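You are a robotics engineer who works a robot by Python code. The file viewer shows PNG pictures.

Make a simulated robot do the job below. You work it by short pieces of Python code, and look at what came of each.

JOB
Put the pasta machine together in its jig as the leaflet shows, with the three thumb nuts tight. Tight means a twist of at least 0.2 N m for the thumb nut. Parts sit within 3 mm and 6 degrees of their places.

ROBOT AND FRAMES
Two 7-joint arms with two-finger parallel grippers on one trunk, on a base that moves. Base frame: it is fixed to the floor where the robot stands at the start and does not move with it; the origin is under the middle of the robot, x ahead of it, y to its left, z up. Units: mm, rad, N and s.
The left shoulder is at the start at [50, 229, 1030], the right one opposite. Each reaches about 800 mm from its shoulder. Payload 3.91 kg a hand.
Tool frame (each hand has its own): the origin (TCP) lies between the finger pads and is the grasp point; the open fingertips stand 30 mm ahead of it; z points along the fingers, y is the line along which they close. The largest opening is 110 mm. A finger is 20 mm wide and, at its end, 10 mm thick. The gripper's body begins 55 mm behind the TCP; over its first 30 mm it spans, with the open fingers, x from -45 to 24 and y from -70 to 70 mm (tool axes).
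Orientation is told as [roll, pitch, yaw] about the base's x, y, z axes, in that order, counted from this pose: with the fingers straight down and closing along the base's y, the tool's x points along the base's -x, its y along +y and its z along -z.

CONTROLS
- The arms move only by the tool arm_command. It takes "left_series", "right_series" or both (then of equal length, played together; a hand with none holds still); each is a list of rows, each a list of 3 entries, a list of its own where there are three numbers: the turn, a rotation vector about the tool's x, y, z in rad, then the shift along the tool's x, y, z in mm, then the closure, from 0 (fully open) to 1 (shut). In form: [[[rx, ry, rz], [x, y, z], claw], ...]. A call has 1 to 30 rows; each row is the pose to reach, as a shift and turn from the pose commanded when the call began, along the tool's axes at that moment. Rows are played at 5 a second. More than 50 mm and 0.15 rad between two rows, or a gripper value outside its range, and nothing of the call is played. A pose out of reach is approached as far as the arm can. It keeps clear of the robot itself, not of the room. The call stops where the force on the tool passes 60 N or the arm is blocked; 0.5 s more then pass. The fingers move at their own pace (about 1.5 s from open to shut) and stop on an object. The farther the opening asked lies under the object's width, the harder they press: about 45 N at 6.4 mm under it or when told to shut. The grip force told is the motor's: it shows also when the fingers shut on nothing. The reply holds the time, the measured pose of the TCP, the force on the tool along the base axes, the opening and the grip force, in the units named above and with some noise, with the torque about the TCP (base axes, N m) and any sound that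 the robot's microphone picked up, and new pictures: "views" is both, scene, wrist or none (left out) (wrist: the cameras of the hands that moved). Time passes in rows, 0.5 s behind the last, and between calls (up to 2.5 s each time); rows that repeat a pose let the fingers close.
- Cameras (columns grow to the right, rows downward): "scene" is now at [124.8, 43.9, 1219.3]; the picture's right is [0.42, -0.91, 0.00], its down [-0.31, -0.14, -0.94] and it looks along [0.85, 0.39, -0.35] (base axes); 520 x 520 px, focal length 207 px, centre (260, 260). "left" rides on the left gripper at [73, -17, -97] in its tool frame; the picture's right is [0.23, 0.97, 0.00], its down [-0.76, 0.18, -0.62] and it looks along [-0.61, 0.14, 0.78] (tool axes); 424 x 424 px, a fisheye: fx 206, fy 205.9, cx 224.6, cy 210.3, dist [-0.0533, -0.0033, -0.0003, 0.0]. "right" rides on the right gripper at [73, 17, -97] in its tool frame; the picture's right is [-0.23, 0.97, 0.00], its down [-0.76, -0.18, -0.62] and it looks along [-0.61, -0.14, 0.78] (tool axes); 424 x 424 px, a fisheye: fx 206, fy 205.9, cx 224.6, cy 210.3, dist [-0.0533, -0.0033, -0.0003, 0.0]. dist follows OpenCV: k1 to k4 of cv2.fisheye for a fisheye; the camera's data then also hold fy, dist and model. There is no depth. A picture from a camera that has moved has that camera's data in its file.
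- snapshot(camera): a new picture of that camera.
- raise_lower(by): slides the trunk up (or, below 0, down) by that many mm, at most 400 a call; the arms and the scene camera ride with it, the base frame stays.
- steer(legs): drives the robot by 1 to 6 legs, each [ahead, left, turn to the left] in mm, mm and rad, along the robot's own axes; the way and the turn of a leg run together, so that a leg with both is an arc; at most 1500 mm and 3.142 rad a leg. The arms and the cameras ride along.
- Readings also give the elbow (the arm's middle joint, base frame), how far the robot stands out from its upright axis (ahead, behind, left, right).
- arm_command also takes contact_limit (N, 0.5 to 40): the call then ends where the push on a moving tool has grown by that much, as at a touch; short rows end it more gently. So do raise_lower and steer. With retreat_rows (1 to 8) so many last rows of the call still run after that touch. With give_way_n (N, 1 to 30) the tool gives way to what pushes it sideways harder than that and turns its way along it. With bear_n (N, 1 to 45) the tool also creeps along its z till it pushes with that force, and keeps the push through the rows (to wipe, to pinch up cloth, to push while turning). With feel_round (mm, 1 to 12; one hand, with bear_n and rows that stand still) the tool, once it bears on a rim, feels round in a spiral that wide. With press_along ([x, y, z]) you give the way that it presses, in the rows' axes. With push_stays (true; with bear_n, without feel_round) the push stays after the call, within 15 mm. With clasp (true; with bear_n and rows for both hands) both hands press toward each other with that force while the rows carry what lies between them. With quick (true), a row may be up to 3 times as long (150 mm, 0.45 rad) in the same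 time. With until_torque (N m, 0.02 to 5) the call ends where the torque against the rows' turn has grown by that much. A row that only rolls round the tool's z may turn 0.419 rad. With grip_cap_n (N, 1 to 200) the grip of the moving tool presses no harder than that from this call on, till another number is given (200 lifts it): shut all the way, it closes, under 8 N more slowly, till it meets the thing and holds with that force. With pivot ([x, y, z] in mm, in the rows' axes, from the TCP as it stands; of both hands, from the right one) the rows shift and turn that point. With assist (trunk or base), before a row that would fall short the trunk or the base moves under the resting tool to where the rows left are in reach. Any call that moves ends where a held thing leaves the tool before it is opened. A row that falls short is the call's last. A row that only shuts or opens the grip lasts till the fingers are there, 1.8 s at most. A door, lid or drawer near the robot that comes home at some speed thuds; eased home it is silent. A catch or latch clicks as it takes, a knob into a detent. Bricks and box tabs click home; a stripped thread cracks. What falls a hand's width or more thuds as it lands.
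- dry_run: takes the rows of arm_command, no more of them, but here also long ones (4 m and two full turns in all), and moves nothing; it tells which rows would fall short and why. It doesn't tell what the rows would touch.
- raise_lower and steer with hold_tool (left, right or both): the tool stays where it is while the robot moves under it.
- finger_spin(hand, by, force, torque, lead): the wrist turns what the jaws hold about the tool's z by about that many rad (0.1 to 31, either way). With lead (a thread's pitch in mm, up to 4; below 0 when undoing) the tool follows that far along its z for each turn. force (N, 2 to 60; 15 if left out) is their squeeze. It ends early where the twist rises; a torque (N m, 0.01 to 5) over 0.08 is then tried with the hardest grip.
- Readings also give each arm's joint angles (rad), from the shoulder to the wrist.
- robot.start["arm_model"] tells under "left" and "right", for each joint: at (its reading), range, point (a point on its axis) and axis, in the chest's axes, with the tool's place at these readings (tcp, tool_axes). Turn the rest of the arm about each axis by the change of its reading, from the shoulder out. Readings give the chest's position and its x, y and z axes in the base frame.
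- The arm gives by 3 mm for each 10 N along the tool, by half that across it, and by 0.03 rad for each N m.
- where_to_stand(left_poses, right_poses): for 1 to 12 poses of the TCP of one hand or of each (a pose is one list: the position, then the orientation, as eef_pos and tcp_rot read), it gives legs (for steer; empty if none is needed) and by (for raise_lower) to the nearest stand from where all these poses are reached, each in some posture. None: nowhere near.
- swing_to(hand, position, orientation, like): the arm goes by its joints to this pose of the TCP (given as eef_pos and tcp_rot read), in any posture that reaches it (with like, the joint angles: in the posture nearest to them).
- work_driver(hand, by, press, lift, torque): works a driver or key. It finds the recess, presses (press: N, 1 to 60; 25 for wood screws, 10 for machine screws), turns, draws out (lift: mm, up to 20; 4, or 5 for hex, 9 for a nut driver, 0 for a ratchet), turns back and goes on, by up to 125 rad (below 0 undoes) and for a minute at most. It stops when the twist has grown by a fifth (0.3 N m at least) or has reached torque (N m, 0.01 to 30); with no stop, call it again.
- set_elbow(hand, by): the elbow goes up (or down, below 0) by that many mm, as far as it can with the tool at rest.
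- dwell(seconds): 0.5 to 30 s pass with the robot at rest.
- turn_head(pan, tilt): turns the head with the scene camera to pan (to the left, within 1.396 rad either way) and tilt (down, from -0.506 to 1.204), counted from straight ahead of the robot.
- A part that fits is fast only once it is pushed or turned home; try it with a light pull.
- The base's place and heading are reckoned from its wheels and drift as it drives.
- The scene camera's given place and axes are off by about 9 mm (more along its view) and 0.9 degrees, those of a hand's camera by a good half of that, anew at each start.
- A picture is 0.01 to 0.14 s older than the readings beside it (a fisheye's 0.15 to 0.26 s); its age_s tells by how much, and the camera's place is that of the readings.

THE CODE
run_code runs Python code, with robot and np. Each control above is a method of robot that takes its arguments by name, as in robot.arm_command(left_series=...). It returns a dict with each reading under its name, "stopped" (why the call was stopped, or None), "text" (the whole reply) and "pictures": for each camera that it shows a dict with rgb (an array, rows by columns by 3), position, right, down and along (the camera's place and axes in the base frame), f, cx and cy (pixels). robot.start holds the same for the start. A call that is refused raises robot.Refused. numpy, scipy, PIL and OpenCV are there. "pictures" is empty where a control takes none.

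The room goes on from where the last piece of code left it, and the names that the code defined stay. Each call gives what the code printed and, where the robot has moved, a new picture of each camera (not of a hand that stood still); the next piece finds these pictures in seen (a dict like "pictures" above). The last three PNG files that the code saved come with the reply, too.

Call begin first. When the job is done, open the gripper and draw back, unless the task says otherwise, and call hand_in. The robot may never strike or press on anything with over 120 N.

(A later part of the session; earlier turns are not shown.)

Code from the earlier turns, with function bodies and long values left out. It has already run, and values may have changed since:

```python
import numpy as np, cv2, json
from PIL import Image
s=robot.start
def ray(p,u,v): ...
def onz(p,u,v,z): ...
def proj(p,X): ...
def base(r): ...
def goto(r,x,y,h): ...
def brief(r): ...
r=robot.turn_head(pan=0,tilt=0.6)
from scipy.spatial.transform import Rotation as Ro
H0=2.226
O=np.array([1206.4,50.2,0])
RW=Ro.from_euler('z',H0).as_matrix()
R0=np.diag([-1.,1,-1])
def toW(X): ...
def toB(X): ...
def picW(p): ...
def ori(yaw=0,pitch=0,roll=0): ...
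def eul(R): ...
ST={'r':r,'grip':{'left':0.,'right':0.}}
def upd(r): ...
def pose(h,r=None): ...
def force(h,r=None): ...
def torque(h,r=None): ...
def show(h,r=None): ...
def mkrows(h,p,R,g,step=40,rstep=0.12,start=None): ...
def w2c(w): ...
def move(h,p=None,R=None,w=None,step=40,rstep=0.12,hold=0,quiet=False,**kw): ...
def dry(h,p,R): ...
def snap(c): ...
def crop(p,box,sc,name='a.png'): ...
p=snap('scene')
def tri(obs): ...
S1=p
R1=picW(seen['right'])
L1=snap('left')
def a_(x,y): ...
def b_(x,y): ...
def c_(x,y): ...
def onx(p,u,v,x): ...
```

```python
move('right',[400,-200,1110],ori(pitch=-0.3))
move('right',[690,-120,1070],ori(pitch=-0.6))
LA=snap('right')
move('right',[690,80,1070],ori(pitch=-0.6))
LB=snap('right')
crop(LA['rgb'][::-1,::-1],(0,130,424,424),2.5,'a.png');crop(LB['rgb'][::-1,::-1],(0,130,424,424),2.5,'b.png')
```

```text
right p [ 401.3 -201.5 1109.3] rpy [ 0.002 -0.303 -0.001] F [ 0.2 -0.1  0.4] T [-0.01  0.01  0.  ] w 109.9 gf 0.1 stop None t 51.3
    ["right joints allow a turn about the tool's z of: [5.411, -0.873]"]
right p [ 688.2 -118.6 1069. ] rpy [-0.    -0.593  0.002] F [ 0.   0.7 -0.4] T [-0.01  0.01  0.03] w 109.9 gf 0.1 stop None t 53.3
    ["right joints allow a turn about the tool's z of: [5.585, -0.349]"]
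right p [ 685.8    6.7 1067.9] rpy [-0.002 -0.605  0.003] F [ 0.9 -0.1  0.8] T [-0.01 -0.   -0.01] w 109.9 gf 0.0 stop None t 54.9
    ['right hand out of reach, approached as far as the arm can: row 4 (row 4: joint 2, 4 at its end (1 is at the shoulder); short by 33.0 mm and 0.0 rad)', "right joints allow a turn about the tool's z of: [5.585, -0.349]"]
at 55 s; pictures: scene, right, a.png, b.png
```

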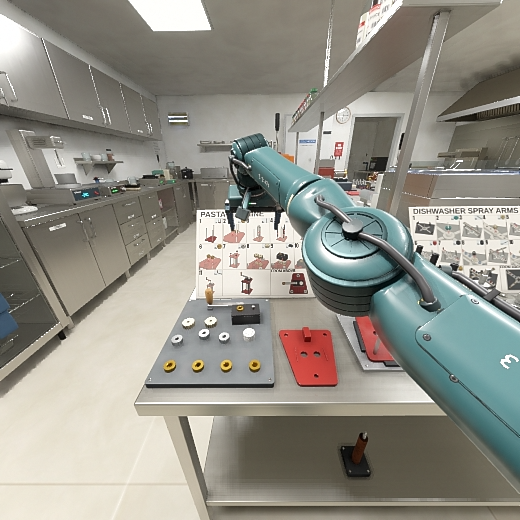

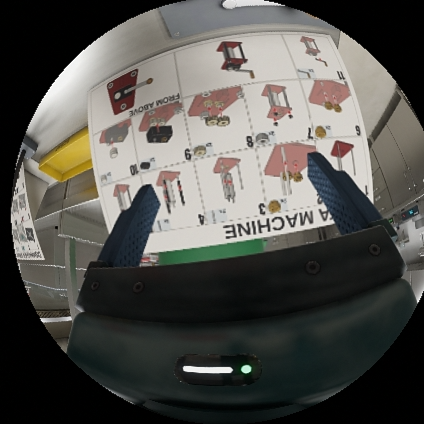

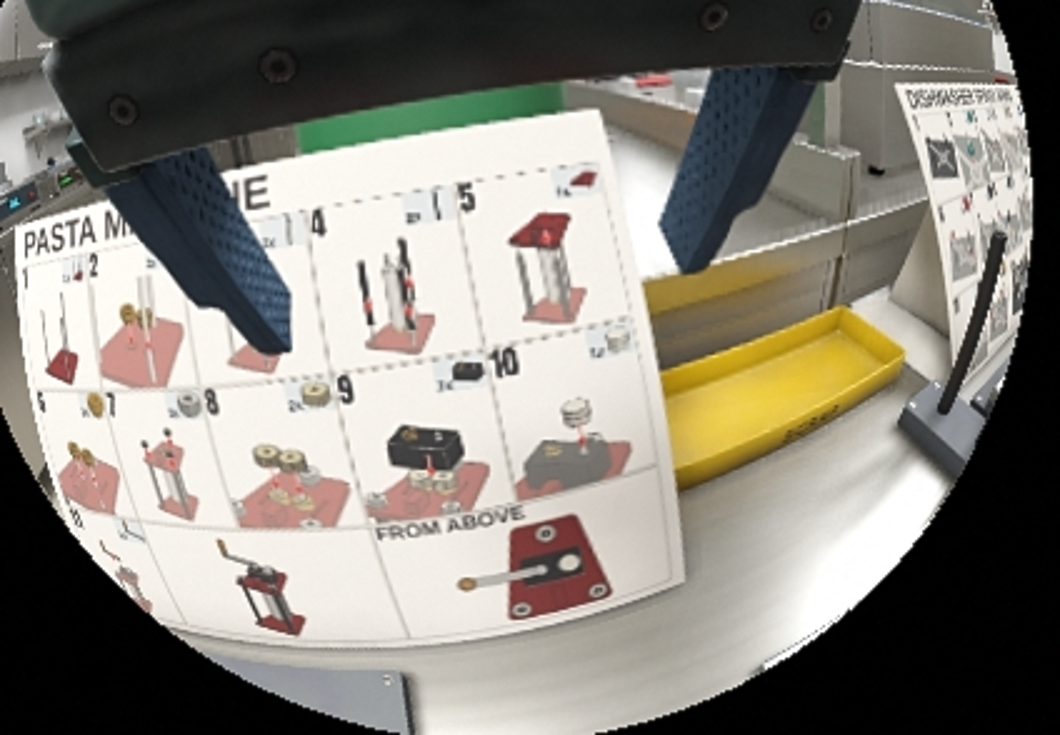

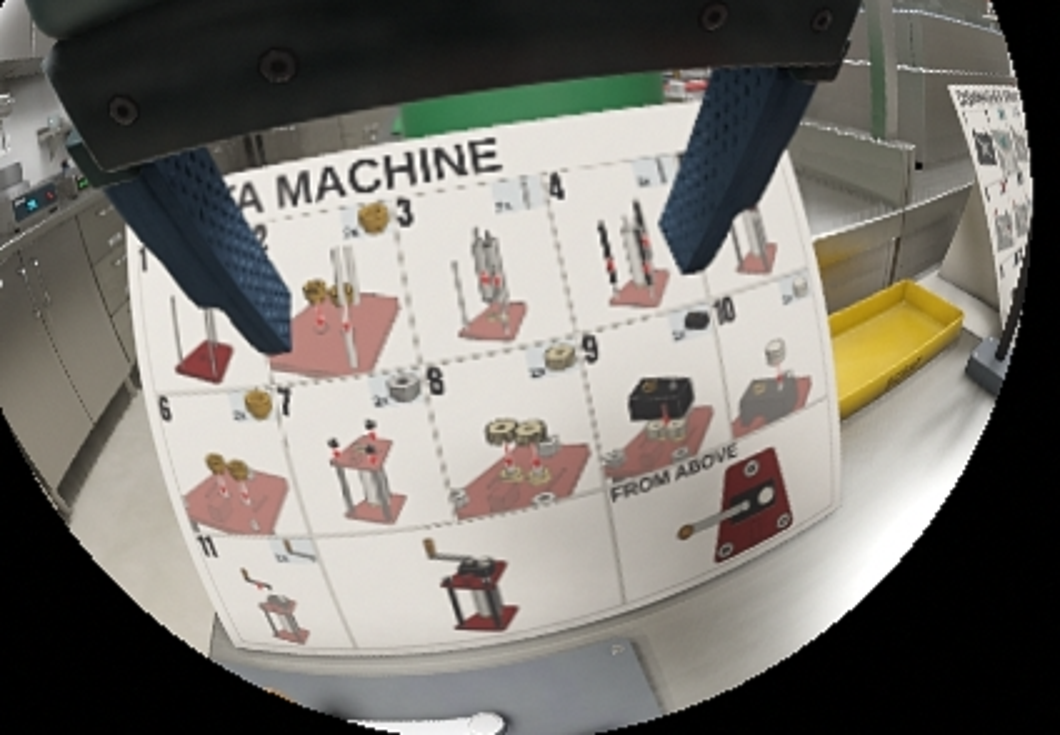

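```python
def f_(p,x,y): return (p,423-(x/2.5-.5),423-(130+y/2.5-.5))
P=[]
for A,B in [((684,582),(843,507)),((334,372),(579,333)),((203,386),(423,366)),((409,637),(624,603)),((489,346),(713,295)),((312,212),(547,172)),((186,624),(355,648))]:
    X,e=tri([f_(LA,*A),f_(LB,*B)]);print(X.round(1),e);P.append(X)
P=np.array(P);c=P.mean(0);n=np.linalg.svd(P-c)[2][2];n*=np.sign(n[2]);print(c,n,((P-c)@n).round(1))
LC,LN=c,n
LX=np.array([0,-1.,0]);LX-=LN*(LX@LN);LX/=np.linalg.norm(LX);LY=np.cross(LX,LN)*1;LY*=-np.sign(LY[2])
def warp(p,c,ex,ey,x0,x1,y0,y1,sc):
    gx,gy=np.meshgrid(np.arange(x0,x1,1/sc),np.arange(y0,y1,1/sc))
    X=np.asarray(c)+gx[...,None]*ex+gy[...,None]*ey
    uv=proj(p,X).astype(np.float32)
    return cv2.remap(p['rgb'],uv[...,0],uv[...,1],cv2.INTER_CUBIC)
Image.fromarray(warp(LB,LC,LX,LY,-260,220,-190,150,2.5)).save('a.png')
pp,Rr=pose('right');print((pp+Rr@[0,0,30]-LC)@LN,(LB['position']-LC)@LN)
```

```text
[ 688.6 -197.1  825.9] [2.4, 2.1]
[781.6 -41.5 970.6] [2.0, 2.0]
[784.8  37.4 968.6] [2.0, 2.2]
[697.9 -37.8 825.9] [2.1, 2.2]
[ 778.1 -119.   972.9] [1.7, 1.5]
[ 822.9  -43.9 1042.4] [0.7, 0.7]
[699.8 118.8 823.8] [1.7, 2.0]
[750.53359627 -40.42873976 918.58209281] [-0.86072431  0.03754943  0.50768465] [ 0.4 -0.3 -1.2 -1.7  0.9  0.5  1.5]
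106.07570282415324 253.06532745279884
at 55 s; pictures: a.png
```

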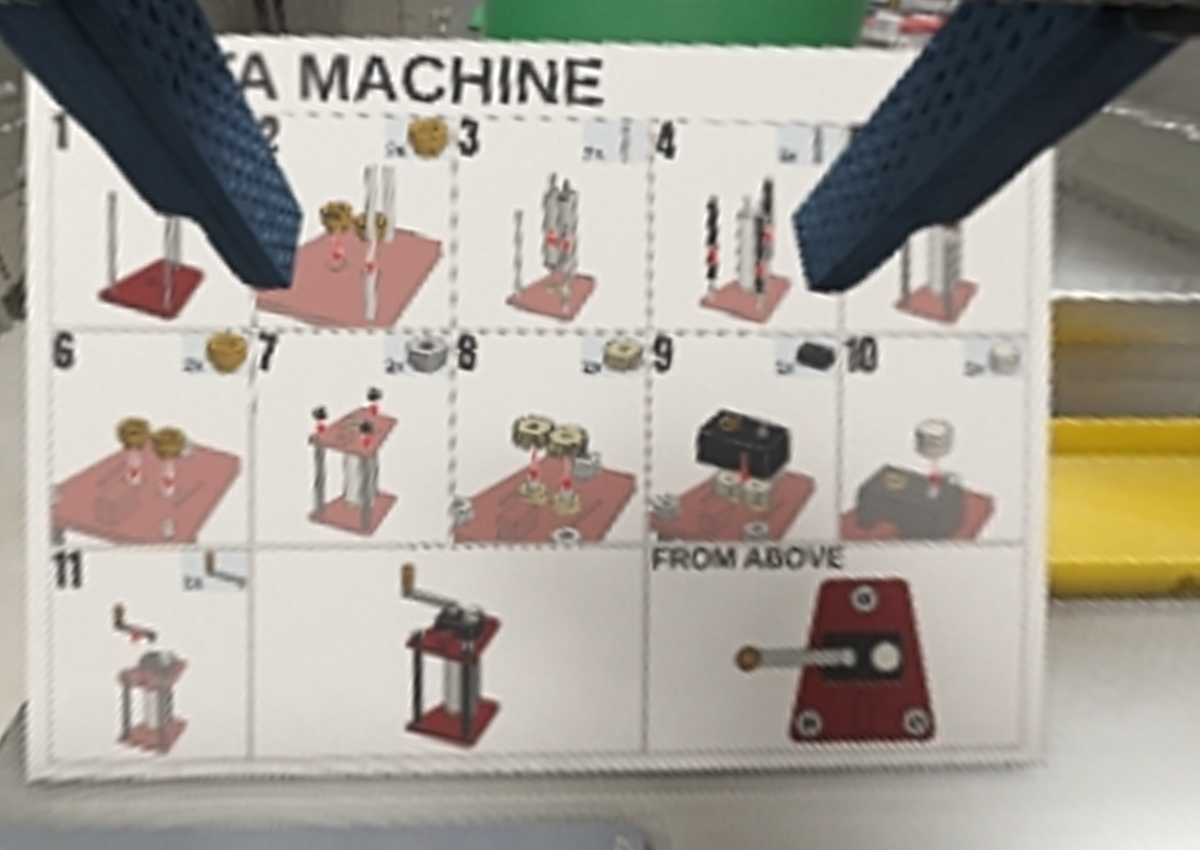

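```python
print(toW(ST['r']['right_elbow']))
upd(robot.raise_lower(by=40)); show('right')
Rl=ori(pitch=-0.7)
def leafpose(lx,ly,R,d=180):
    T=LC+LX*lx+LY*ly
    return T+LN*d-R@np.array([73,17,-97.])
views={}
for nm,(lx,ly) in dict(a=(-20,-75),b=(-30,10),c=(80,0)).items():
    t=leafpose(lx,ly,Rl); print(t,(t+Rl@[0,0,30]-LC)@LN); print(dry('right',t,Rl)['text'][:300])
```

```text
[ 313.2557779   -96.19239894 1123.5       ]
right p [ 685.3    7.7 1107.8] rpy [-0.002 -0.605  0.003] F [ 0.8 -0.1 -0.3] T [ 0.01 -0.01 -0.02] w 109.9 gf 0.0 stop None t 55.9
[ 752.67588567  -30.68394711 1047.02187465] 35.44512214041608
right hand would fall short: row 1 (row 1: the arm is stretched; short by 80.0 mm and 0.087 rad; no clear posture reaches the last pose from here; it does with the base 100.0 mm ahead and 0.0 to the left; it does with the tool turned by [0.122, 0.454, 0.244] rad about the base axes; with assist the 
[709.81566161 -20.6909994  973.61790889] 35.445122140416174
every row is in reach
[ 711.33841425 -130.61342427  984.32966578] 35.44512214041613
every row is in reach
at 56 s; pictures: scene, right, left
```

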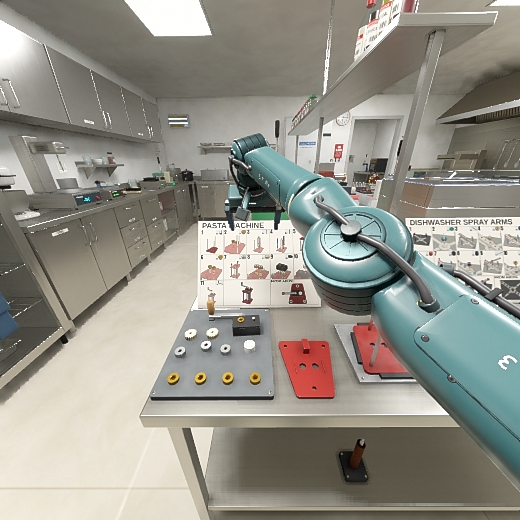

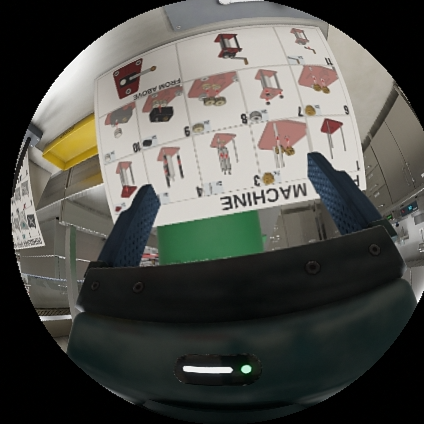

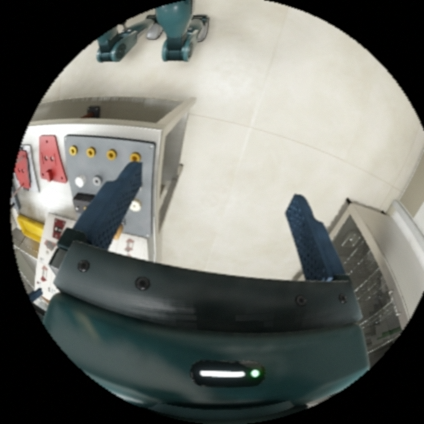

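```python
move('right',[680,-25,1040],Rl,step=25)
move('right',leafpose(-25,-10,Rl),Rl,step=20); views['b']=snap('right');print(toW(ST['r']['right_elbow']))
move('right',leafpose(80,0,Rl),Rl,step=20); views['c']=snap('right');print(toW(ST['r']['right_elbow']))
Image.fromarray(warp(views['b'],LC,LX,LY,-165,85,-145,35,5)).save('a.png')
Image.fromarray(warp(views['c'],LC,LX,LY,-80,160,-145,120,4.5)).save('b.png')
Image.fromarray(warp(views['b'],LC,LX,LY,-245,0,-60,120,5)).save('c.png')
```

```text
right p [ 679.9  -26.3 1040. ] rpy [-0.002 -0.699  0.004] F [ 0.7 -0.1 -0.3] T [-0.01 -0.   -0.01] w 109.9 gf 0.1 stop None t 57.4
    ["right joints allow a turn about the tool's z of: [5.236, -0.698]"]
right p [721.9 -23.9 990.4] rpy [-0.    -0.697  0.001] F [-0.5  0.3  0. ] T [-0.01 -0.03 -0.06] w 109.9 gf 0.0 stop None t 58.7
    ["right joints allow a turn about the tool's z of: [5.411, -0.524]"]
[ 347.62246165 -189.82097924 1148.1       ]
right p [ 708.6 -130.6  986. ] rpy [ 0.002 -0.701 -0.002] F [-0.4 -0.1  0.2] T [-0.01 -0.   -0.02] w 109.9 gf 0.1 stop None t 60.3
    ["right joints allow a turn about the tool's z of: [5.236, -0.698]"]
[ 336.71742586 -294.44052901 1170.9       ]
at 60 s; pictures: scene, right, a.png, b.png, c.png
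```

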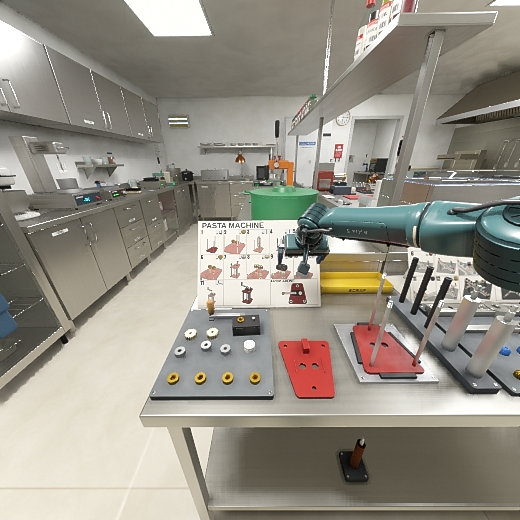

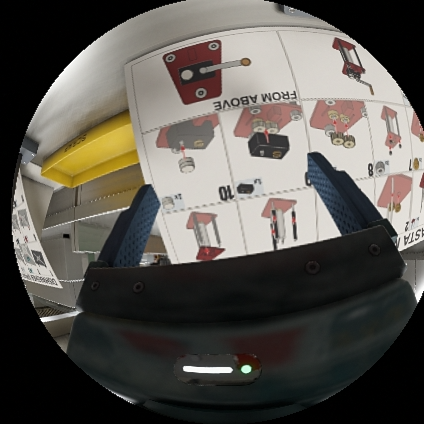

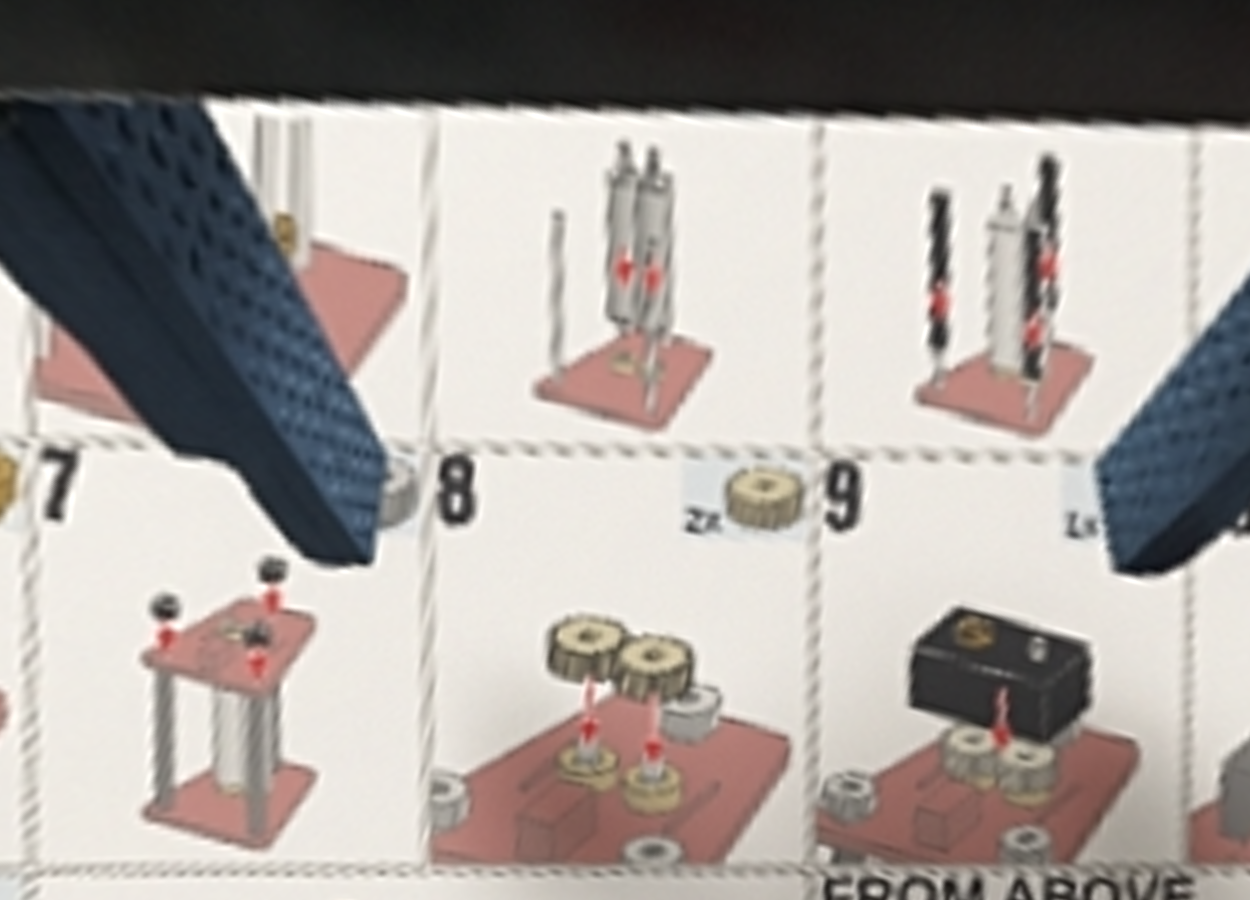

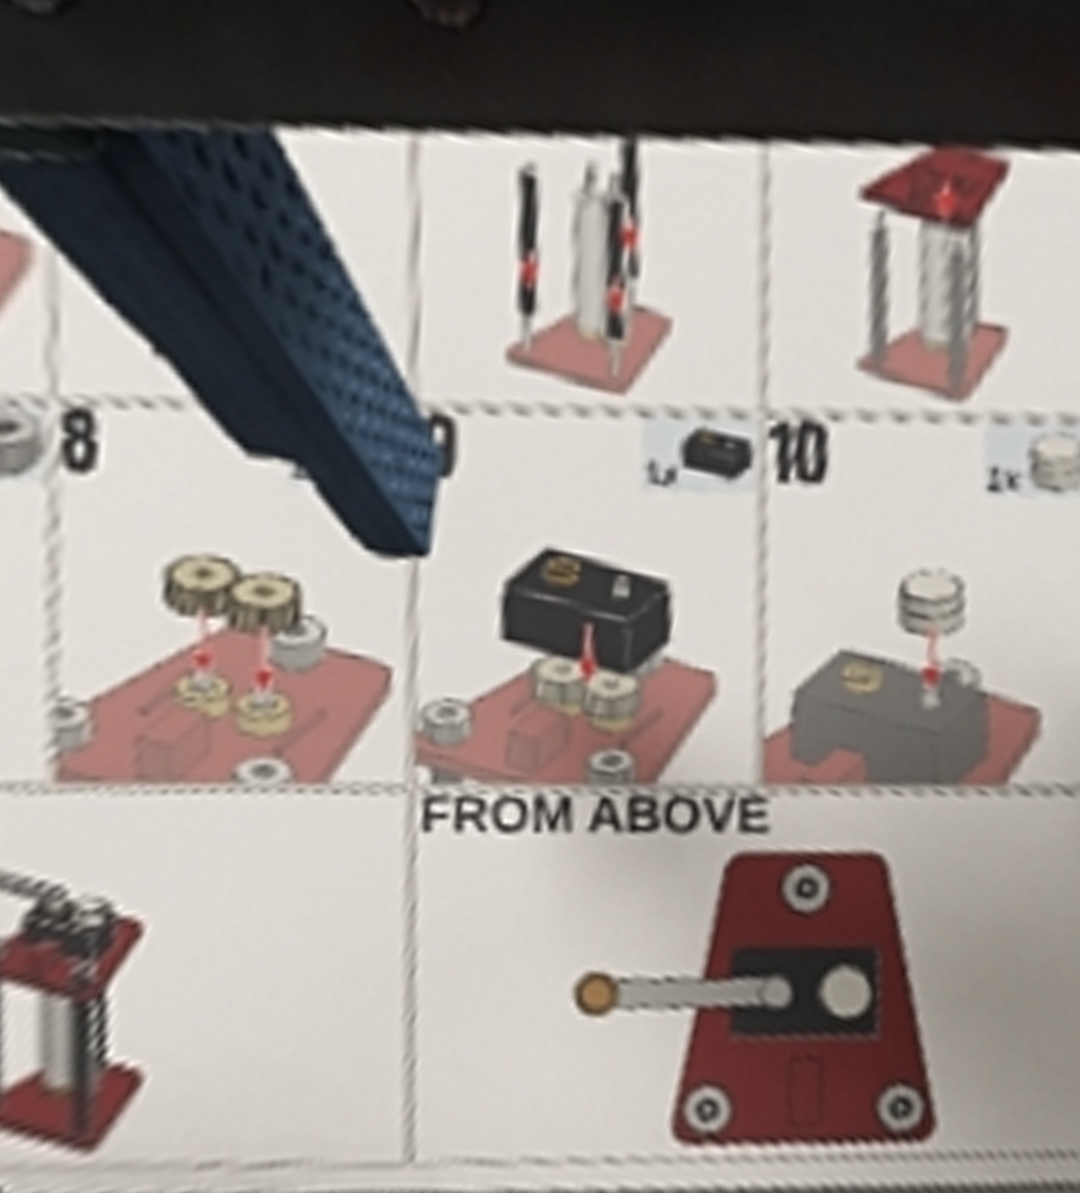

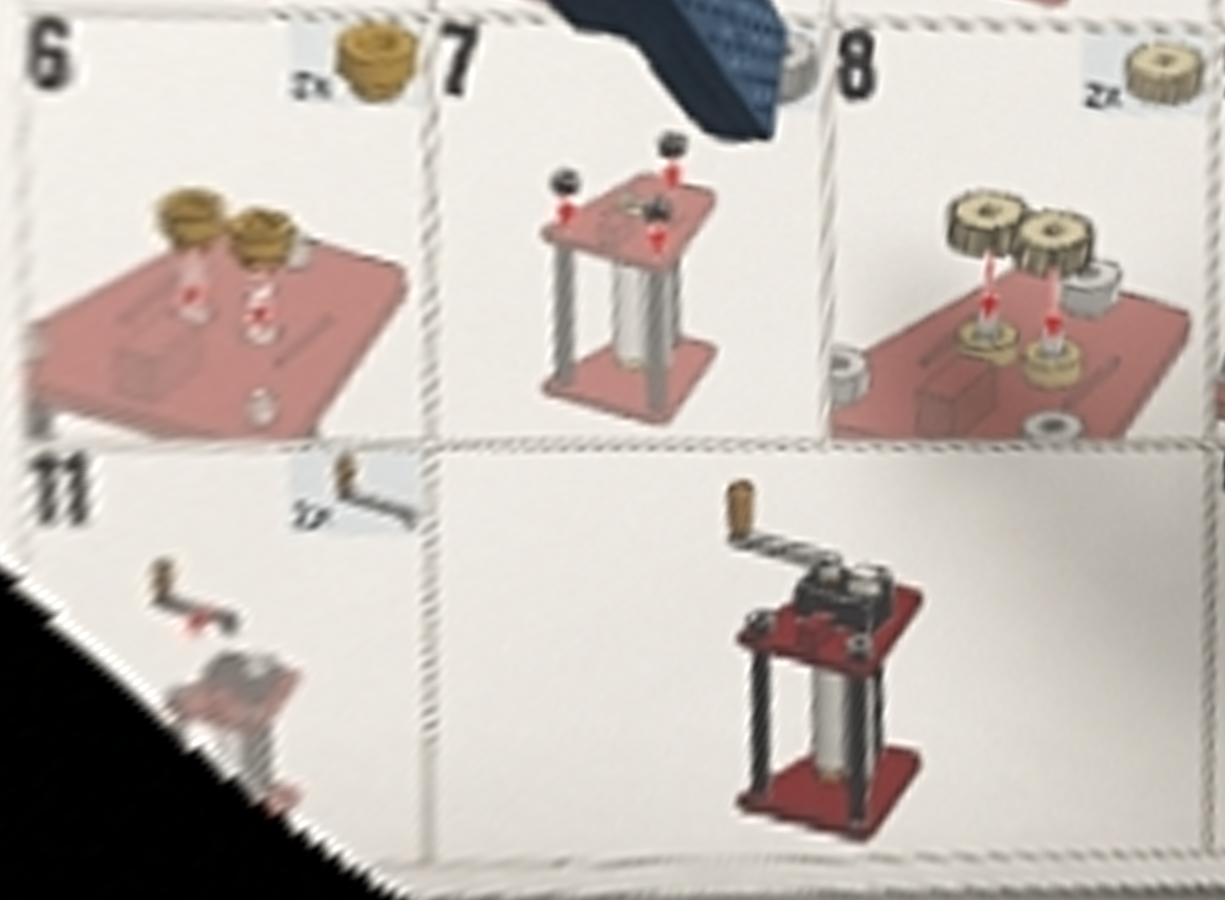

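```python
move('right',[620,-130,1100],Rl,step=30)
move('right',[400,-200,1130],ori(),step=35)
r=upd(robot.steer(legs=[[35,-160,0]]));print(r['text'])
upd(robot.turn_head(pan=-0.25,tilt=0.6))
```

```text
right p [ 619.9 -132.7 1097.5] rpy [ 0.001 -0.699  0.   ] F [-0.  -0.5 -0.7] T [0.03 0.01 0.  ] w 109.9 gf 0.0 stop None t 61.7
    ["right joints allow a turn about the tool's z of: [5.236, -0.698]"]
right p [ 401.9 -195.6 1130.7] rpy [ 0.003 -0.007 -0.002] F [ 0.2  0.4 -0.5] T [ 0.01  0.03 -0.02] w 109.9 gf 0.0 stop None t 63.6
    ["right joints allow a turn about the tool's z of: [5.411, -0.873]"]
clock: 65.7
left_eef_pos: [844.2, 215.1, 1103.9]
left_tcp_rot: [0.0, 0.0, 2.218]
left_contact_force: [-0.4, -1.0, -1.1]
left_torque: [0.01, 0.02, 0.01]
left_grip_width: 110.1
left_gripper_force: 0.1
left_joint angles: [0.068, 2.107, 0.391, 1.983, 2.253, -1.724, 0.559]
left_elbow: [886.3, -78.2, 1235.6]
right_eef_pos: [1226.0, 610.7, 1130.4]
right_tcp_rot: [0.003, -0.006, 2.218]
right_contact_force: [-0.2, -0.3, 0.7]
right_torque: [0.04, 0.01, -0.02]
right_grip_width: 109.9
right_gripper_force: 0.0
right_joint angles: [2.496, 0.707, -1.983, 1.702, -0.88, 1.721, -2.239]
right_elbow: [1522.6, 586.4, 1264.6]
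trunk travel left (down, up): [-290.0, 213.0]
robot x, y, heading: [1311.9, 172.7, 2.219]
stands out: [448.0, 295.0, 566.0, 487.0]
chest position: [1312.1, 173.5, 1069.5]
chest axes: [[-0.6039, 0.7971, 0.0001], [-0.7971, -0.6039, -0.0004], [-0.0003, -0.0004, 1.0]]
head pan, tilt: [0.0, 0.45]
stops so far: 1
at 67 s; pictures: scene, right, left
```

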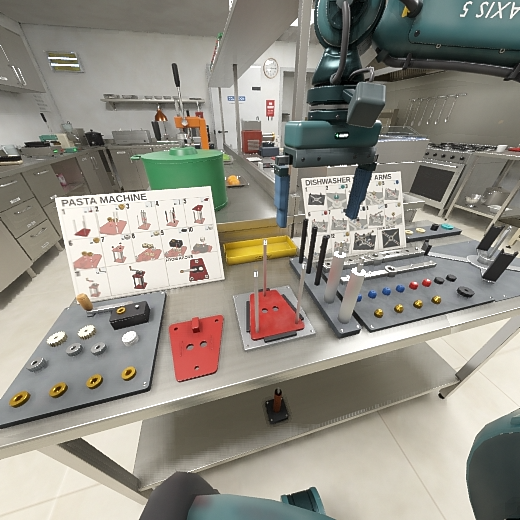

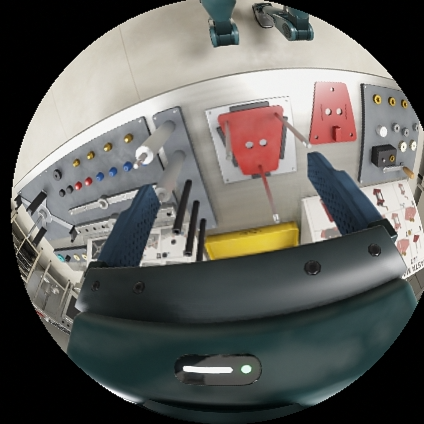

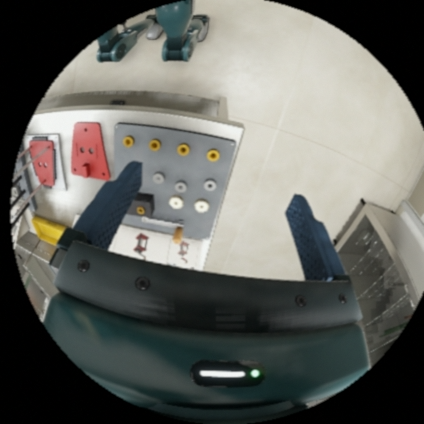

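```python
import pickle
V=[]
def view(h='right',store=True,wait=0):
    if wait: upd(robot.dwell(seconds=wait))
    r=robot.snapshot(camera=h); q=picW(r['pictures'][h])
    q['tcp'],q['R']=pose(h); q['joints']=ST['r'][h+'_joint angles']; q['w']=ST['r'][h+'_grip_width']; q['keys']=list(r.keys())
    q['chest']=ST['r']['chest position'];q['caxes']=ST['r']['chest axes']
    if store: V.append(q)
    return q
for p_,R_ in [([500,-312,1080],ori(0)),([540,-400,1060],ori(0.5)),([540,-480,1060],ori(-0.2)),([520,-440,1060],ori(-1.57)),([500,-312,1060],ori(-1.57)),([500,-312,1060],ori(-2.4)),([480,-250,1060],ori(-3.0)),([480,-150,1060],ori(-1.57))]:
    r=move('right',p_,R_,step=45,rstep=0.145,quiet=True)
    q=view(wait=0.5)
    print(q['tcp'].round(1),eul(q['R']).round(3),(q['R'].T@(q['position']-q['tcp'])).round(2),(q['R'].T@q['along']).round(4),r['stopped'],toW(r['right_elbow']).round())
print(q['keys'])
def sheet(ps,name='a.png',cols=3,box=(0,0,424,280),sc=1):
    ims=[Image.fromarray(p['rgb']).crop(box) for p in ps]; w,h=ims[0].size
    S=Image.new('RGB',(w*cols,h*((len(ims)+cols-1)//cols)))
    for i,im in enumerate(ims):S.paste(im,(w*(i%cols),h*(i//cols)))
    S.resize((int(S.width*sc),int(S.height*sc)),Image.BICUBIC).save(name)
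sheet(V)
```

```text
[ 503.5 -312.8 1079.4] [ 0.    -0.001 -0.001] [ 74.18  17.02 -98.07] [-0.6067 -0.1416  0.7822] None [ 294. -525. 1253.]
[ 538.4 -398.7 1058.9] [0.002 0.003 0.502] [ 75.91  16.7  -99.44] [-0.6086 -0.142   0.7806] None [ 288. -566. 1217.]
[ 539.  -479.3 1061.5] [-0.004  0.002 -0.197] [ 73.42  17.77 -98.13] [-0.6064 -0.1438  0.7821] None [ 264. -594. 1214.]
[ 521.  -440.6 1059.9] [ 0.003  0.    -1.572] [ 73.3   16.29 -99.05] [-0.6068 -0.1418  0.7822] None [ 259. -587. 1233.]
[ 500.  -312.9 1059.3] [ 0.003  0.    -1.572] [ 73.01  17.32 -98.15] [-0.6084 -0.1406  0.7812] None [ 286. -526. 1262.]
[ 499.9 -311.5 1061.2] [ 3.0e-03 -1.0e-03 -2.4e+00] [ 71.72  15.49 -98.93] [-0.6068 -0.1421  0.7821] None [ 280. -513. 1275.]
[ 478.2 -248.  1061.3] [-5.000e-03  2.000e-03 -2.999e+00] [ 73.64  19.09 -98.55] [-0.6074 -0.1427  0.7814] None [ 283. -474. 1292.]
[ 481.9 -151.9 1059.1] [-0.004 -0.005 -1.573] [ 72.06  14.06 -97.02] [-0.6081 -0.1396  0.7815] None [ 334. -410. 1253.]
['stopped', 'text', 'taken', 'pictures']
at 83 s; pictures: scene, right, a.png
```

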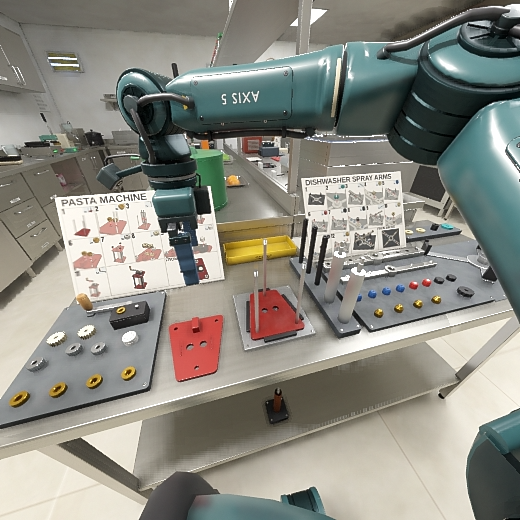

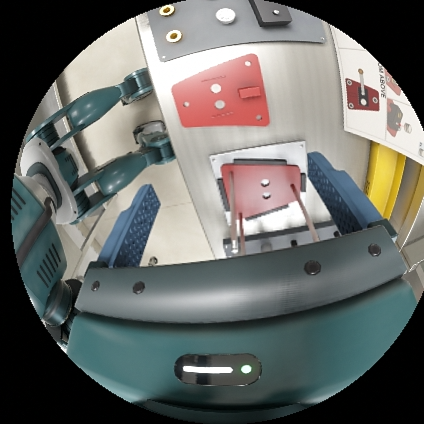

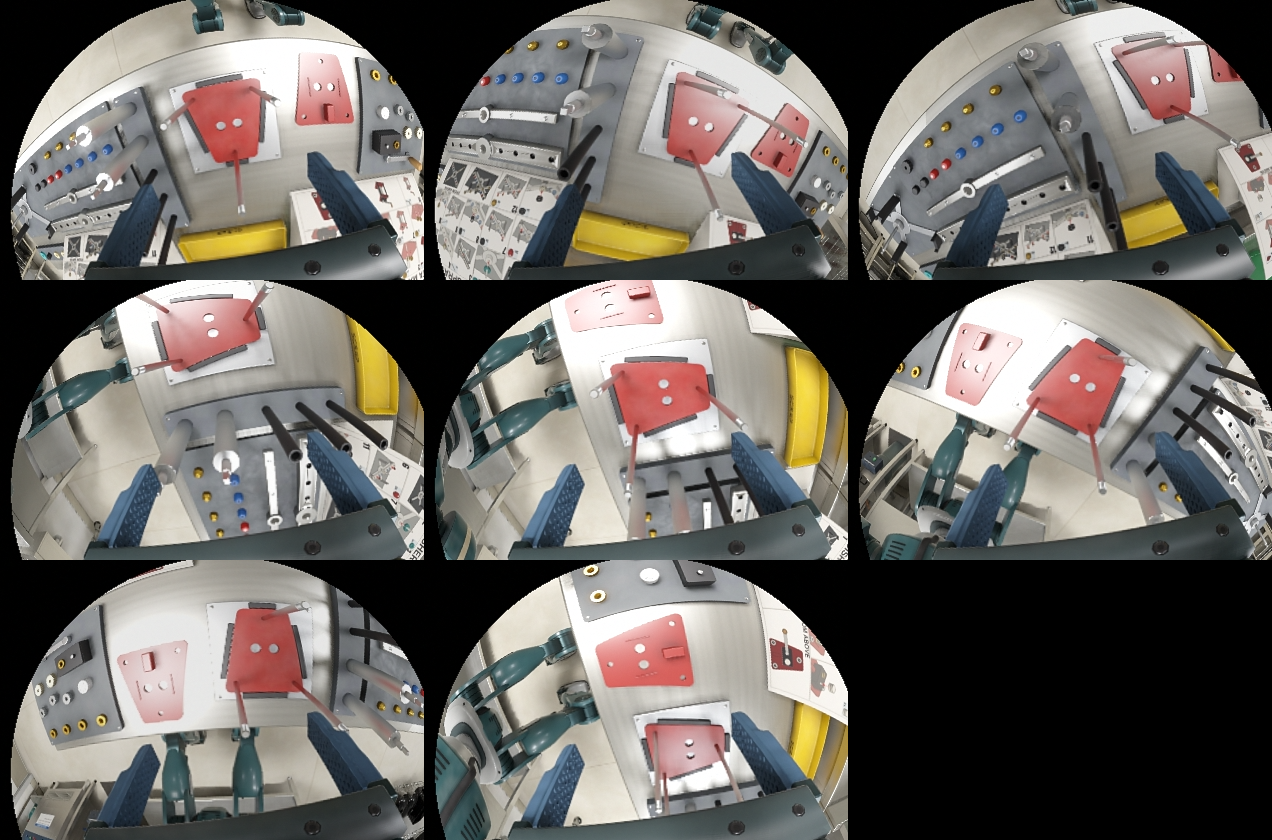

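```python
AM=s['arm_model']
def fk(h,q,chest,cax,allpts=False):
    m=AM[h]; T=np.eye(4); pts=[]
    for i in range(7):
        a=np.array(m['axis'][i]);a/=np.linalg.norm(a);c=np.array(m['point'][i])
        pts.append(T[:3,:3]@c+T[:3,3])
        Rj=Ro.from_rotvec(a*(q[i]-m['at'][i])).as_matrix(); Tj=np.eye(4);Tj[:3,:3]=Rj;Tj[:3,3]=c-Rj@c; T=T@Tj
    p=T[:3,:3]@m['tcp']+T[:3,3]; R=T[:3,:3]@np.array(m['tool_axes']).T
    C=np.array(cax).T
    if allpts: return [toW(C@x+chest) for x in pts+[p]]
    return toW(C@p+chest),RW.T@C@R
for q in V:
    p_,R_=fk('right',q['joints'],q['chest'],q['caxes'])
    print((q['tcp']-p_).round(2),(R_.T@(q['position']-p_)).round(2),(R_.T@q['along']).round(4),(R_.T@q['right']).round(4),q['chest'])
for i in range(4):
    r=upd(robot.dwell(seconds=0.5)); q=snap('right'); print(r['right_eef_pos'],r['right_tcp_rot'],r['right_joint angles'],q['position'].round(2),q['along'].round(4))
```

```text
[ 2.78 -0.09 -1.62] [ 71.46  16.93 -96.41] [-0.6071 -0.1416  0.7819] [-0.2259  0.9742  0.001 ] [1313.5, 173.2, 1070.8]
[ 1.64  1.21 -1.69] [ 73.95  16.78 -97.74] [-0.6092 -0.1404  0.7804] [-0.2263  0.974  -0.0013] [1313.2, 173.9, 1069.9]
[ 0.45  0.07 -1.13] [ 73.12  17.85 -96.91] [-0.6075 -0.1431  0.7813] [-2.283e-01  9.735e-01  8.000e-04] [1313.2, 173.9, 1069.7]
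[ 1.45 -0.9  -1.57] [ 72.31  17.95 -97.5 ] [-0.6061 -0.1436  0.7823] [-0.2278  0.9737  0.0021] [1312.5, 173.4, 1071.0]
[ 1.73 -1.27 -1.52] [ 71.78  19.09 -96.59] [-0.6088 -0.141   0.7808] [-0.2269  0.974  -0.0011] [1313.0, 173.4, 1070.6]
[ 0.89 -0.78 -1.24] [ 71.78  16.39 -97.78] [-0.6063 -0.1398  0.7829] [-0.2265  0.974  -0.0015] [1313.0, 173.5, 1070.7]
[-1.13  0.06 -0.81] [ 72.42  18.82 -97.84] [-0.6065 -0.1423  0.7822] [-0.2269  0.974   0.0012] [1313.0, 173.5, 1070.9]
[ 1.67  0.44 -0.36] [ 72.33  15.72 -96.8 ] [-0.6066 -0.1395  0.7827] [-0.2259  0.9741 -0.0014] [1313.0, 173.5, 1070.6]
[1033.3, 525.0, 1059.2] [-0.004, -0.005, 0.653] [2.206, 0.134, -1.874, 1.365, -0.913, 1.538, -0.459] [ 496.54  -79.4  1155.8 ] [-0.1444 -0.6115 -0.778 ]
[1033.3, 525.0, 1059.2] [-0.004, -0.005, 0.653] [2.206, 0.134, -1.874, 1.365, -0.913, 1.538, -0.459] [ 496.62  -79.46 1155.8 ] [-0.1444 -0.6114 -0.778 ]
[1033.3, 525.0, 1059.2] [-0.004, -0.005, 0.653] [2.206, 0.134, -1.874, 1.365, -0.913, 1.538, -0.459] [ 496.62  -79.46 1155.8 ] [-0.1445 -0.6115 -0.778 ]
[1033.3, 525.0, 1059.2] [-0.004, -0.005, 0.653] [2.206, 0.134, -1.874, 1.365, -0.913, 1.538, -0.459] [ 496.62  -79.46 1155.8 ] [-0.1445 -0.6115 -0.778 ]
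at 85 s; pictures: scene
```

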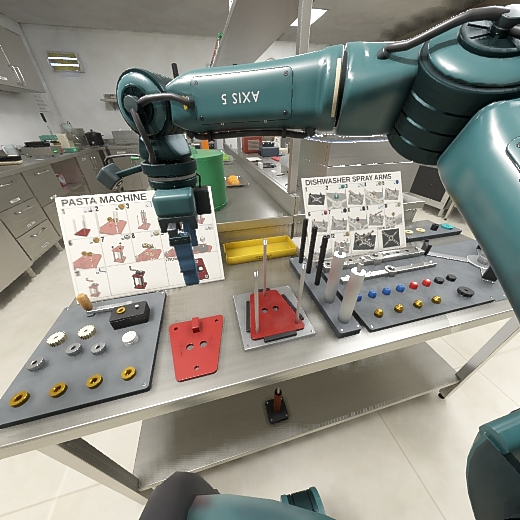

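```python
def pose(h,r=None):
    r=r or ST['r']
    return fk(h,r[h+'_joint angles'],r['chest position'],r['chest axes'])
def rpose(h,r=None):
    r=r or ST['r']
    return toW(r[h+'_eef_pos']), RW.T@Ro.from_euler('xyz',r[h+'_tcp_rot']).as_matrix()@R0
for q in V:
    q['rtcp'],q['rR']=q['tcp'],q['R']; q['tcp'],q['R']=fk('right',q['joints'],q['chest'],q['caxes'])
def view(h='right',store=True,wait=0):
    if wait: upd(robot.dwell(seconds=wait))
    r=robot.snapshot(camera=h); q=picW(r['pictures'][h])
    q['tcp'],q['R']=pose(h);q['rtcp'],q['rR']=rpose(h); q['joints']=ST['r'][h+'_joint angles']; q['w']=ST['r'][h+'_grip_width']
    q['chest']=ST['r']['chest position'];q['caxes']=ST['r']['chest axes'];q['hand']=h
    if store: V.append(q)
    return q
for p_,R_ in [([490,-130,1000],ori(-1.57)),([470,-120,900],ori(-1.57)),([490,-120,900],ori(-0.8)),([490,-110,890],ori(0)),([470,-110,930],ori(0,-0.35)),([520,-100,900],ori(0,0.25)),([490,-90,900],ori(0.5)),([470,-40,900],ori(0)),([470,-40,910],ori(-1.57)),([440,-70,920],ori(-2.6)),([440,-90,950],ori(-3.1))]:
    r=move('right',p_,R_,step=40,rstep=0.145,quiet=True)
    q=view(wait=0.5)
    print((q['tcp']-p_).round(1),(q['rtcp']-p_).round(1),Ro.from_matrix(q['R']@R_.T).as_rotvec().round(3),r['stopped'],toW(r['right_elbow']).round(),r['text'].count('out of reach'))
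sheet(V[8:])
```

```text
[ 0.4  1.2 -0.8] [ 1.4  0.6 -0.8] [ 0.005  0.002 -0.001] None [ 348. -395. 1225.] 0
[-1.1  2.6  0.7] [-0.3  2.1 -0.8] [-0.001 -0.005 -0.   ] None [ 367. -383. 1188.] 0
[ 1.1 -3.3  0.6] [ 0.7 -3.1 -0.1] [0.004 0.002 0.001] None [ 380. -395. 1164.] 0
[ 0.5  1.1 -0.4] [ 1.2 -1.1 -1.7] [ 0.002  0.004 -0.001] None [ 383. -385. 1144.] 0
[0.1 0.8 0.9] [-0.  -0.2 -0.1] [ 0.001 -0.003  0.006] None [ 360. -389. 1208.] 0
[-0.7 -1.5  0.1] [-0.2 -2.5  0.1] [-0.003 -0.002 -0.003] None [ 384. -339. 1114.] 0
[-0.4  0.3 -1.4] [-0.2  1.4 -1.5] [-0.003  0.003 -0.001] None [ 383. -366. 1143.] 0
[ 1.4 -0.6 -0.8] [ 2.2 -0.9 -1.9] [0.003 0.    0.002] None [ 373. -318. 1145.] 0
[-0.4  0.3  1.3] [0.2 0.9 0.5] [ 0.002 -0.002 -0.003] None [ 364. -313. 1176.] 0
[ 0.3 -1.  -0.5] [ 0.8 -0.1 -1.2] [-0.003 -0.002  0.001] None [ 339. -324. 1231.] 0
[-1.   0.8 -0.8] [ 0.1  0.9 -0.5] [ 0.002  0.002 -0.003] None [ 321. -340. 1260.] 0
at 107 s; pictures: scene, right, a.png
```

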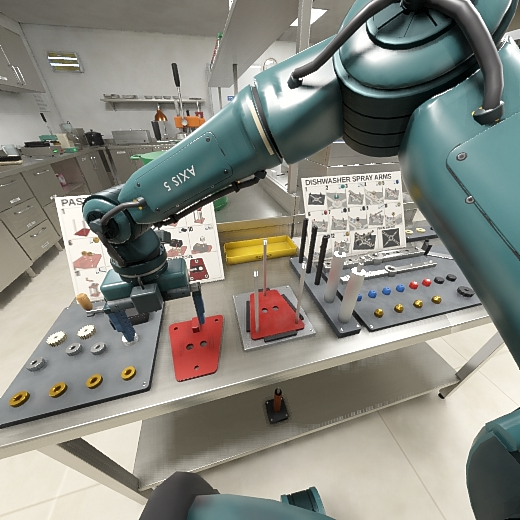

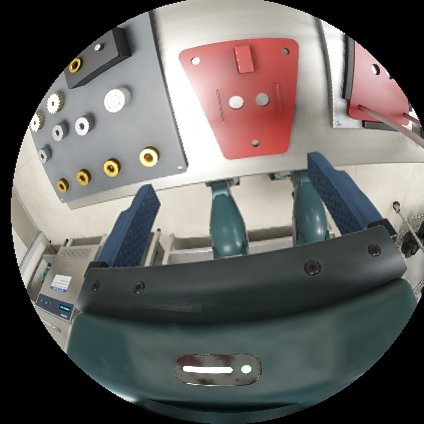

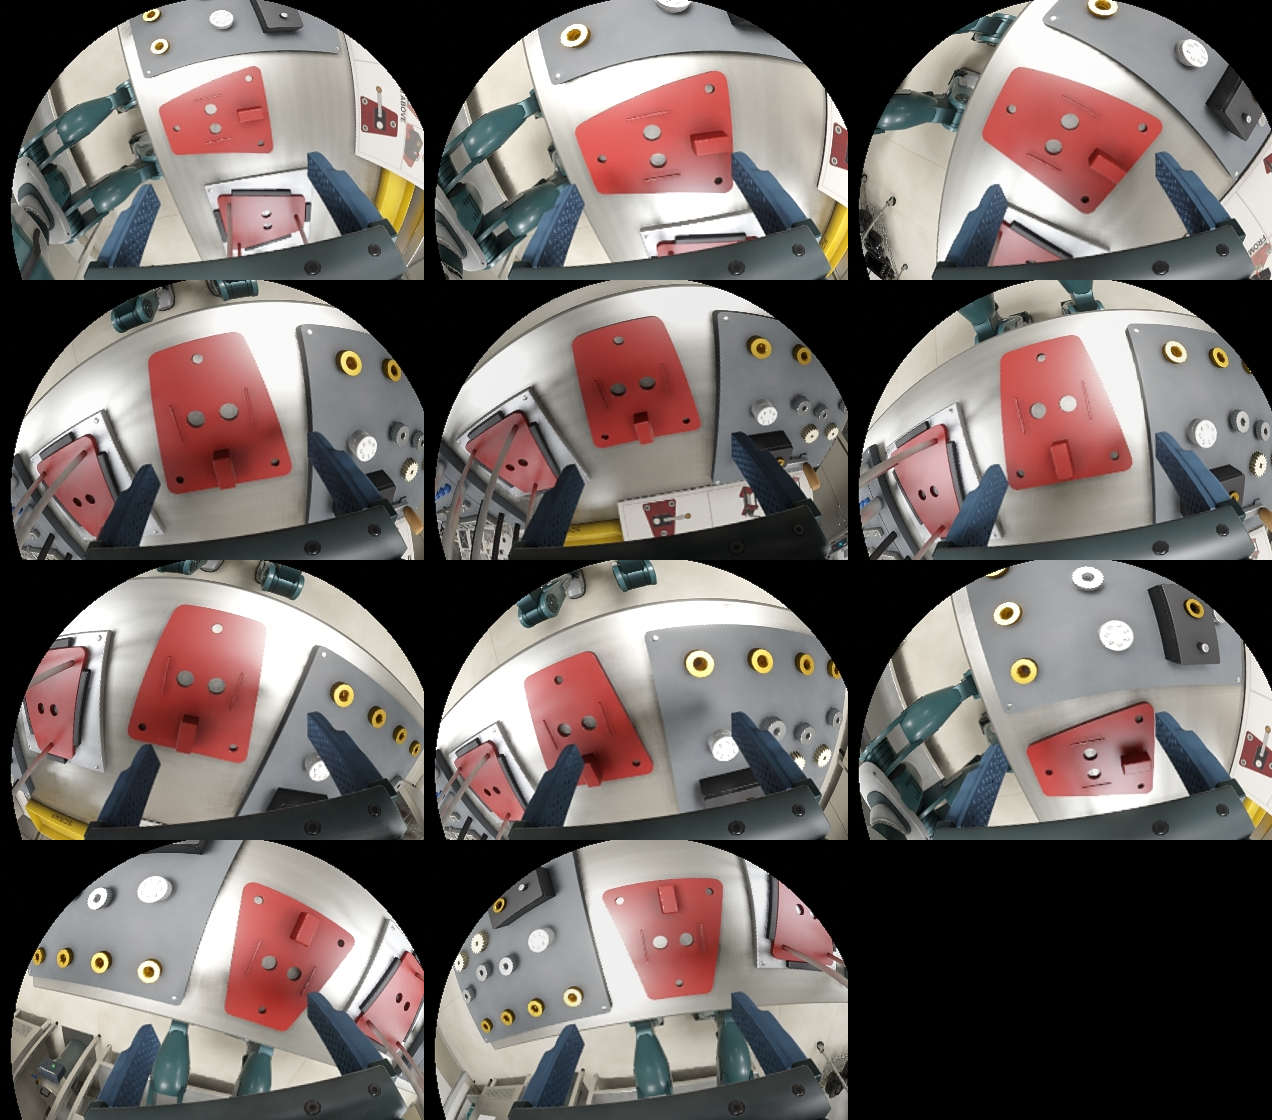

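```python
from scipy import ndimage as ndi
from scipy.optimize import least_squares
def redness(rgb):
    f=rgb.astype(float)+4; return (f[...,0]-0.5*(f[...,1]+f[...,2]))/(f.sum(-1)/3)
def holes(q):
    rgb=q['rgb'];f=rgb.astype(float);rd=redness(rgb)
    m=(rd>0.2)&(abs(f[...,1]-f[...,2])<0.35*(f[...,0]-f[...,2]))
    m=ndi.binary_closing(m,np.ones((2,2)))
    hl=ndi.binary_fill_holes(m)&~m
    lab,n=ndi.label(hl);out=[]
    d=f[...,0]-0.5*(f[...,1]+f[...,2])
    for i in range(1,n+1):
        b=lab==i;a=b.sum()
        if a<6 or a>500: continue
        inner=ndi.binary_dilation(b,iterations=2); ring=ndi.binary_dilation(b,iterations=4)&~inner
        if m[ring].mean()<0.95: continue
        ref=np.percentile(rd[ring],30)
        wgt=np.clip((0.75*ref-rd)/(0.5*ref),0,1)*inner
        cy,cx=ndi.center_of_mass(wgt); out.append((cx,cy,wgt.sum()))
    return out
for i in (0,9,11,18):
    print(i,[(onz(V[i],u,v,812).round(1)[:2].tolist(),round(a)) for u,v,a in holes(V[i])])
```

```text
0 [([469.4, -104.1], 33), ([527.7, -169.0], 9), ([521.3, -294.5], 63), ([520.9, -325.0], 62)]
9 [([537.8, -66.7], 50), ([478.0, -100.0], 195), ([477.6, -129.3], 149), ([424.5, -114.0], 26)]
11 [([413.8, -114.6], 77), ([466.7, -100.9], 221), ([466.3, -130.4], 199)]
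18 [([536.8, -175.7], 23), ([538.3, -76.6], 42), ([478.1, -139.7], 133), ([478.9, -109.8], 146), ([425.0, -123.9], 25)]
at 107 s; pictures: none, as the robot has not moved
```

```python
P0=np.array([[471,-104,808],[471,-134,808],[418,-118,808],[531,-69,808],[530,-170,808],[526,-299,814],[526,-329,814.]])
CN=np.array([72.6,17.4,-97.3]); 
def orthn(r,d,a):
    M=np.array([r,d,a]).T;u,_,vt=np.linalg.svd(M);return u@vt
MN=orthn(np.mean([q['R'].T@q['right'] for q in V],0),np.mean([q['R'].T@q['down'] for q in V],0),np.mean([q['R'].T@q['along'] for q in V],0))
def cam(q,c,src='fk'):
    p_,R_=(q['tcp'],q['R']) if src=='fk' else (q['rtcp'],q['rR'])
    if src=='cam':
        R_=orthn(q['right'],q['down'],q['along'])@MN.T; p_=q['position']-R_@CN
    M=R_@Ro.from_rotvec(c[3:6]).as_matrix()@MN
    o=dict(q);o['position']=p_+R_@(CN+c[:3]);o['right'],o['down'],o['along']=M.T
    if len(c)>6: o['f']=206*(1+c[6]);o['fy']=205.9*(1+c[6])
    if len(c)>7: o['cx']=224.6+c[7];o['cy']=210.3+c[8]
    return o
obs=[]
for i,q in enumerate(V):
    for u,v,a in holes(q):
        X=onz(q,u,v,811);d=np.linalg.norm(P0[:,:2]-X[:2],axis=1);j=d.argmin()
        if d[j]<14 and a>14: obs.append((i,j,u,v))
print(len(obs),np.bincount([o[0] for o in obs]))
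def res(x,src,nc):
    c=x[:nc];P=x[nc:].reshape(-1,3);cs=[cam(q,c,src) for q in V]
    return np.concatenate([proj(cs[i],P[j])-[u,v] for i,j,u,v in obs])
for src in('fk','tcp','cam'):
  for nc in (6,9):
    o=least_squares(res,np.r_[np.zeros(nc),P0.ravel()],args=(src,nc),loss='soft_l1',f_scale=0.5,x_scale='jac')
    print(src,nc,np.sqrt((o.fun**2).mean()).round(3),np.median(abs(o.fun)).round(3),o.x[:nc].round(4))
    if src=='fk' and nc==6: ofk=o;print(o.x[nc:].reshape(-1,3).round(1))
e=ofk.fun.reshape(-1,2)
for i in range(len(V)): print(i,[tuple(e[k].round(1).tolist()) for k,o in enumerate(obs) if o[0]==i])
```

```text
58 [3 2 2 1 3 2 2 4 4 4 4 3 3 6 4 3 0 3 5]
fk 6 0.392 0.211 [-3.9222e+00 -6.4010e+00  5.6989e+00 -6.2000e-03 -2.7000e-03 -9.8000e-03]
[[ 472.8 -104.9  804.7]
 [ 472.6 -134.7  804.7]
 [ 419.2 -119.4  805.4]
 [ 532.9  -70.7  803.8]
 [ 532.1 -170.5  804.8]
 [ 524.3 -297.2  812.7]
 [ 524.  -327.3  812.7]]
fk 9 0.379 0.209 [-3.9277e+00 -6.4524e+00  5.6062e+00 -1.7500e-02 -1.0700e-02 -1.6700e-02
 -2.0000e-03  2.8291e+00  7.8430e-01]
tcp 6 0.408 0.171 [-4.3047e+00 -4.0770e+00  4.5081e+00  2.0000e-03 -2.0000e-04 -9.4000e-03]
tcp 9 0.403 0.168 [-4.6378e+00 -4.0720e+00  6.9352e+00 -1.9000e-03  1.1000e-03 -1.1800e-02
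 -1.0400e-02  8.9040e-01 -1.6016e+00]
cam 6 0.501 0.333 [-3.1993e+00 -6.0101e+00  1.6998e+00 -5.8000e-03 -5.8000e-03 -8.2000e-03]
cam 9 0.502 0.255 [-3.3371e+00 -6.1927e+00  1.5920e+00 -2.5900e-02 -2.4000e-03 -1.8900e-02
 -3.0000e-04  4.1586e+00 -1.4147e+00]
0 [(0.0, 0.3), (0.0, 0.2), (-0.0, 0.2)]
1 [(0.4, 0.1), (0.4, 0.2)]
2 [(-0.6, 0.2), (-0.5, 0.3)]
3 [(-0.5, -0.0)]
4 [(-0.1, -0.1), (-0.1, -0.1), (-0.1, -0.0)]
5 [(-0.0, -0.2), (-0.0, -0.2)]
6 [(0.1, -0.0), (0.1, -0.1)]
7 [(0.2, -0.4), (0.0, -0.2), (0.1, -0.3), (0.0, -0.3)]
8 [(0.3, 0.6), (0.1, 0.4), (0.1, 0.3), (0.2, 0.4)]
9 [(0.3, 0.7), (0.9, 0.5), (0.8, 0.5), (1.0, 0.5)]
10 [(-0.1, -0.4), (-0.0, -0.4), (-0.6, -0.6), (-0.1, -0.3)]
11 [(-0.6, 0.1), (-0.4, 0.1), (-0.4, -0.0)]
12 [(-0.0, -0.5), (-0.2, -1.0), (-0.0, -1.0)]
13 [(-0.3, -0.4), (-0.4, -0.2), (-0.2, -0.3), (-0.6, -0.5), (-0.2, -0.2), (-0.2, -0.3)]
14 [(0.7, 0.7), (0.8, 0.8), (0.9, 0.9), (0.7, 0.5)]
15 [(0.3, 0.0), (0.6, 0.2), (-0.1, 0.1)]
16 []
17 [(-0.2, -0.0), (-0.2, 0.2), (-0.0, 0.0)]
18 [(-0.1, -0.4), (-0.4, -0.5), (-0.2, -0.1), (-0.0, 0.1), (-0.1, 0.0)]
at 107 s; pictures: none, as the robot has not moved
```

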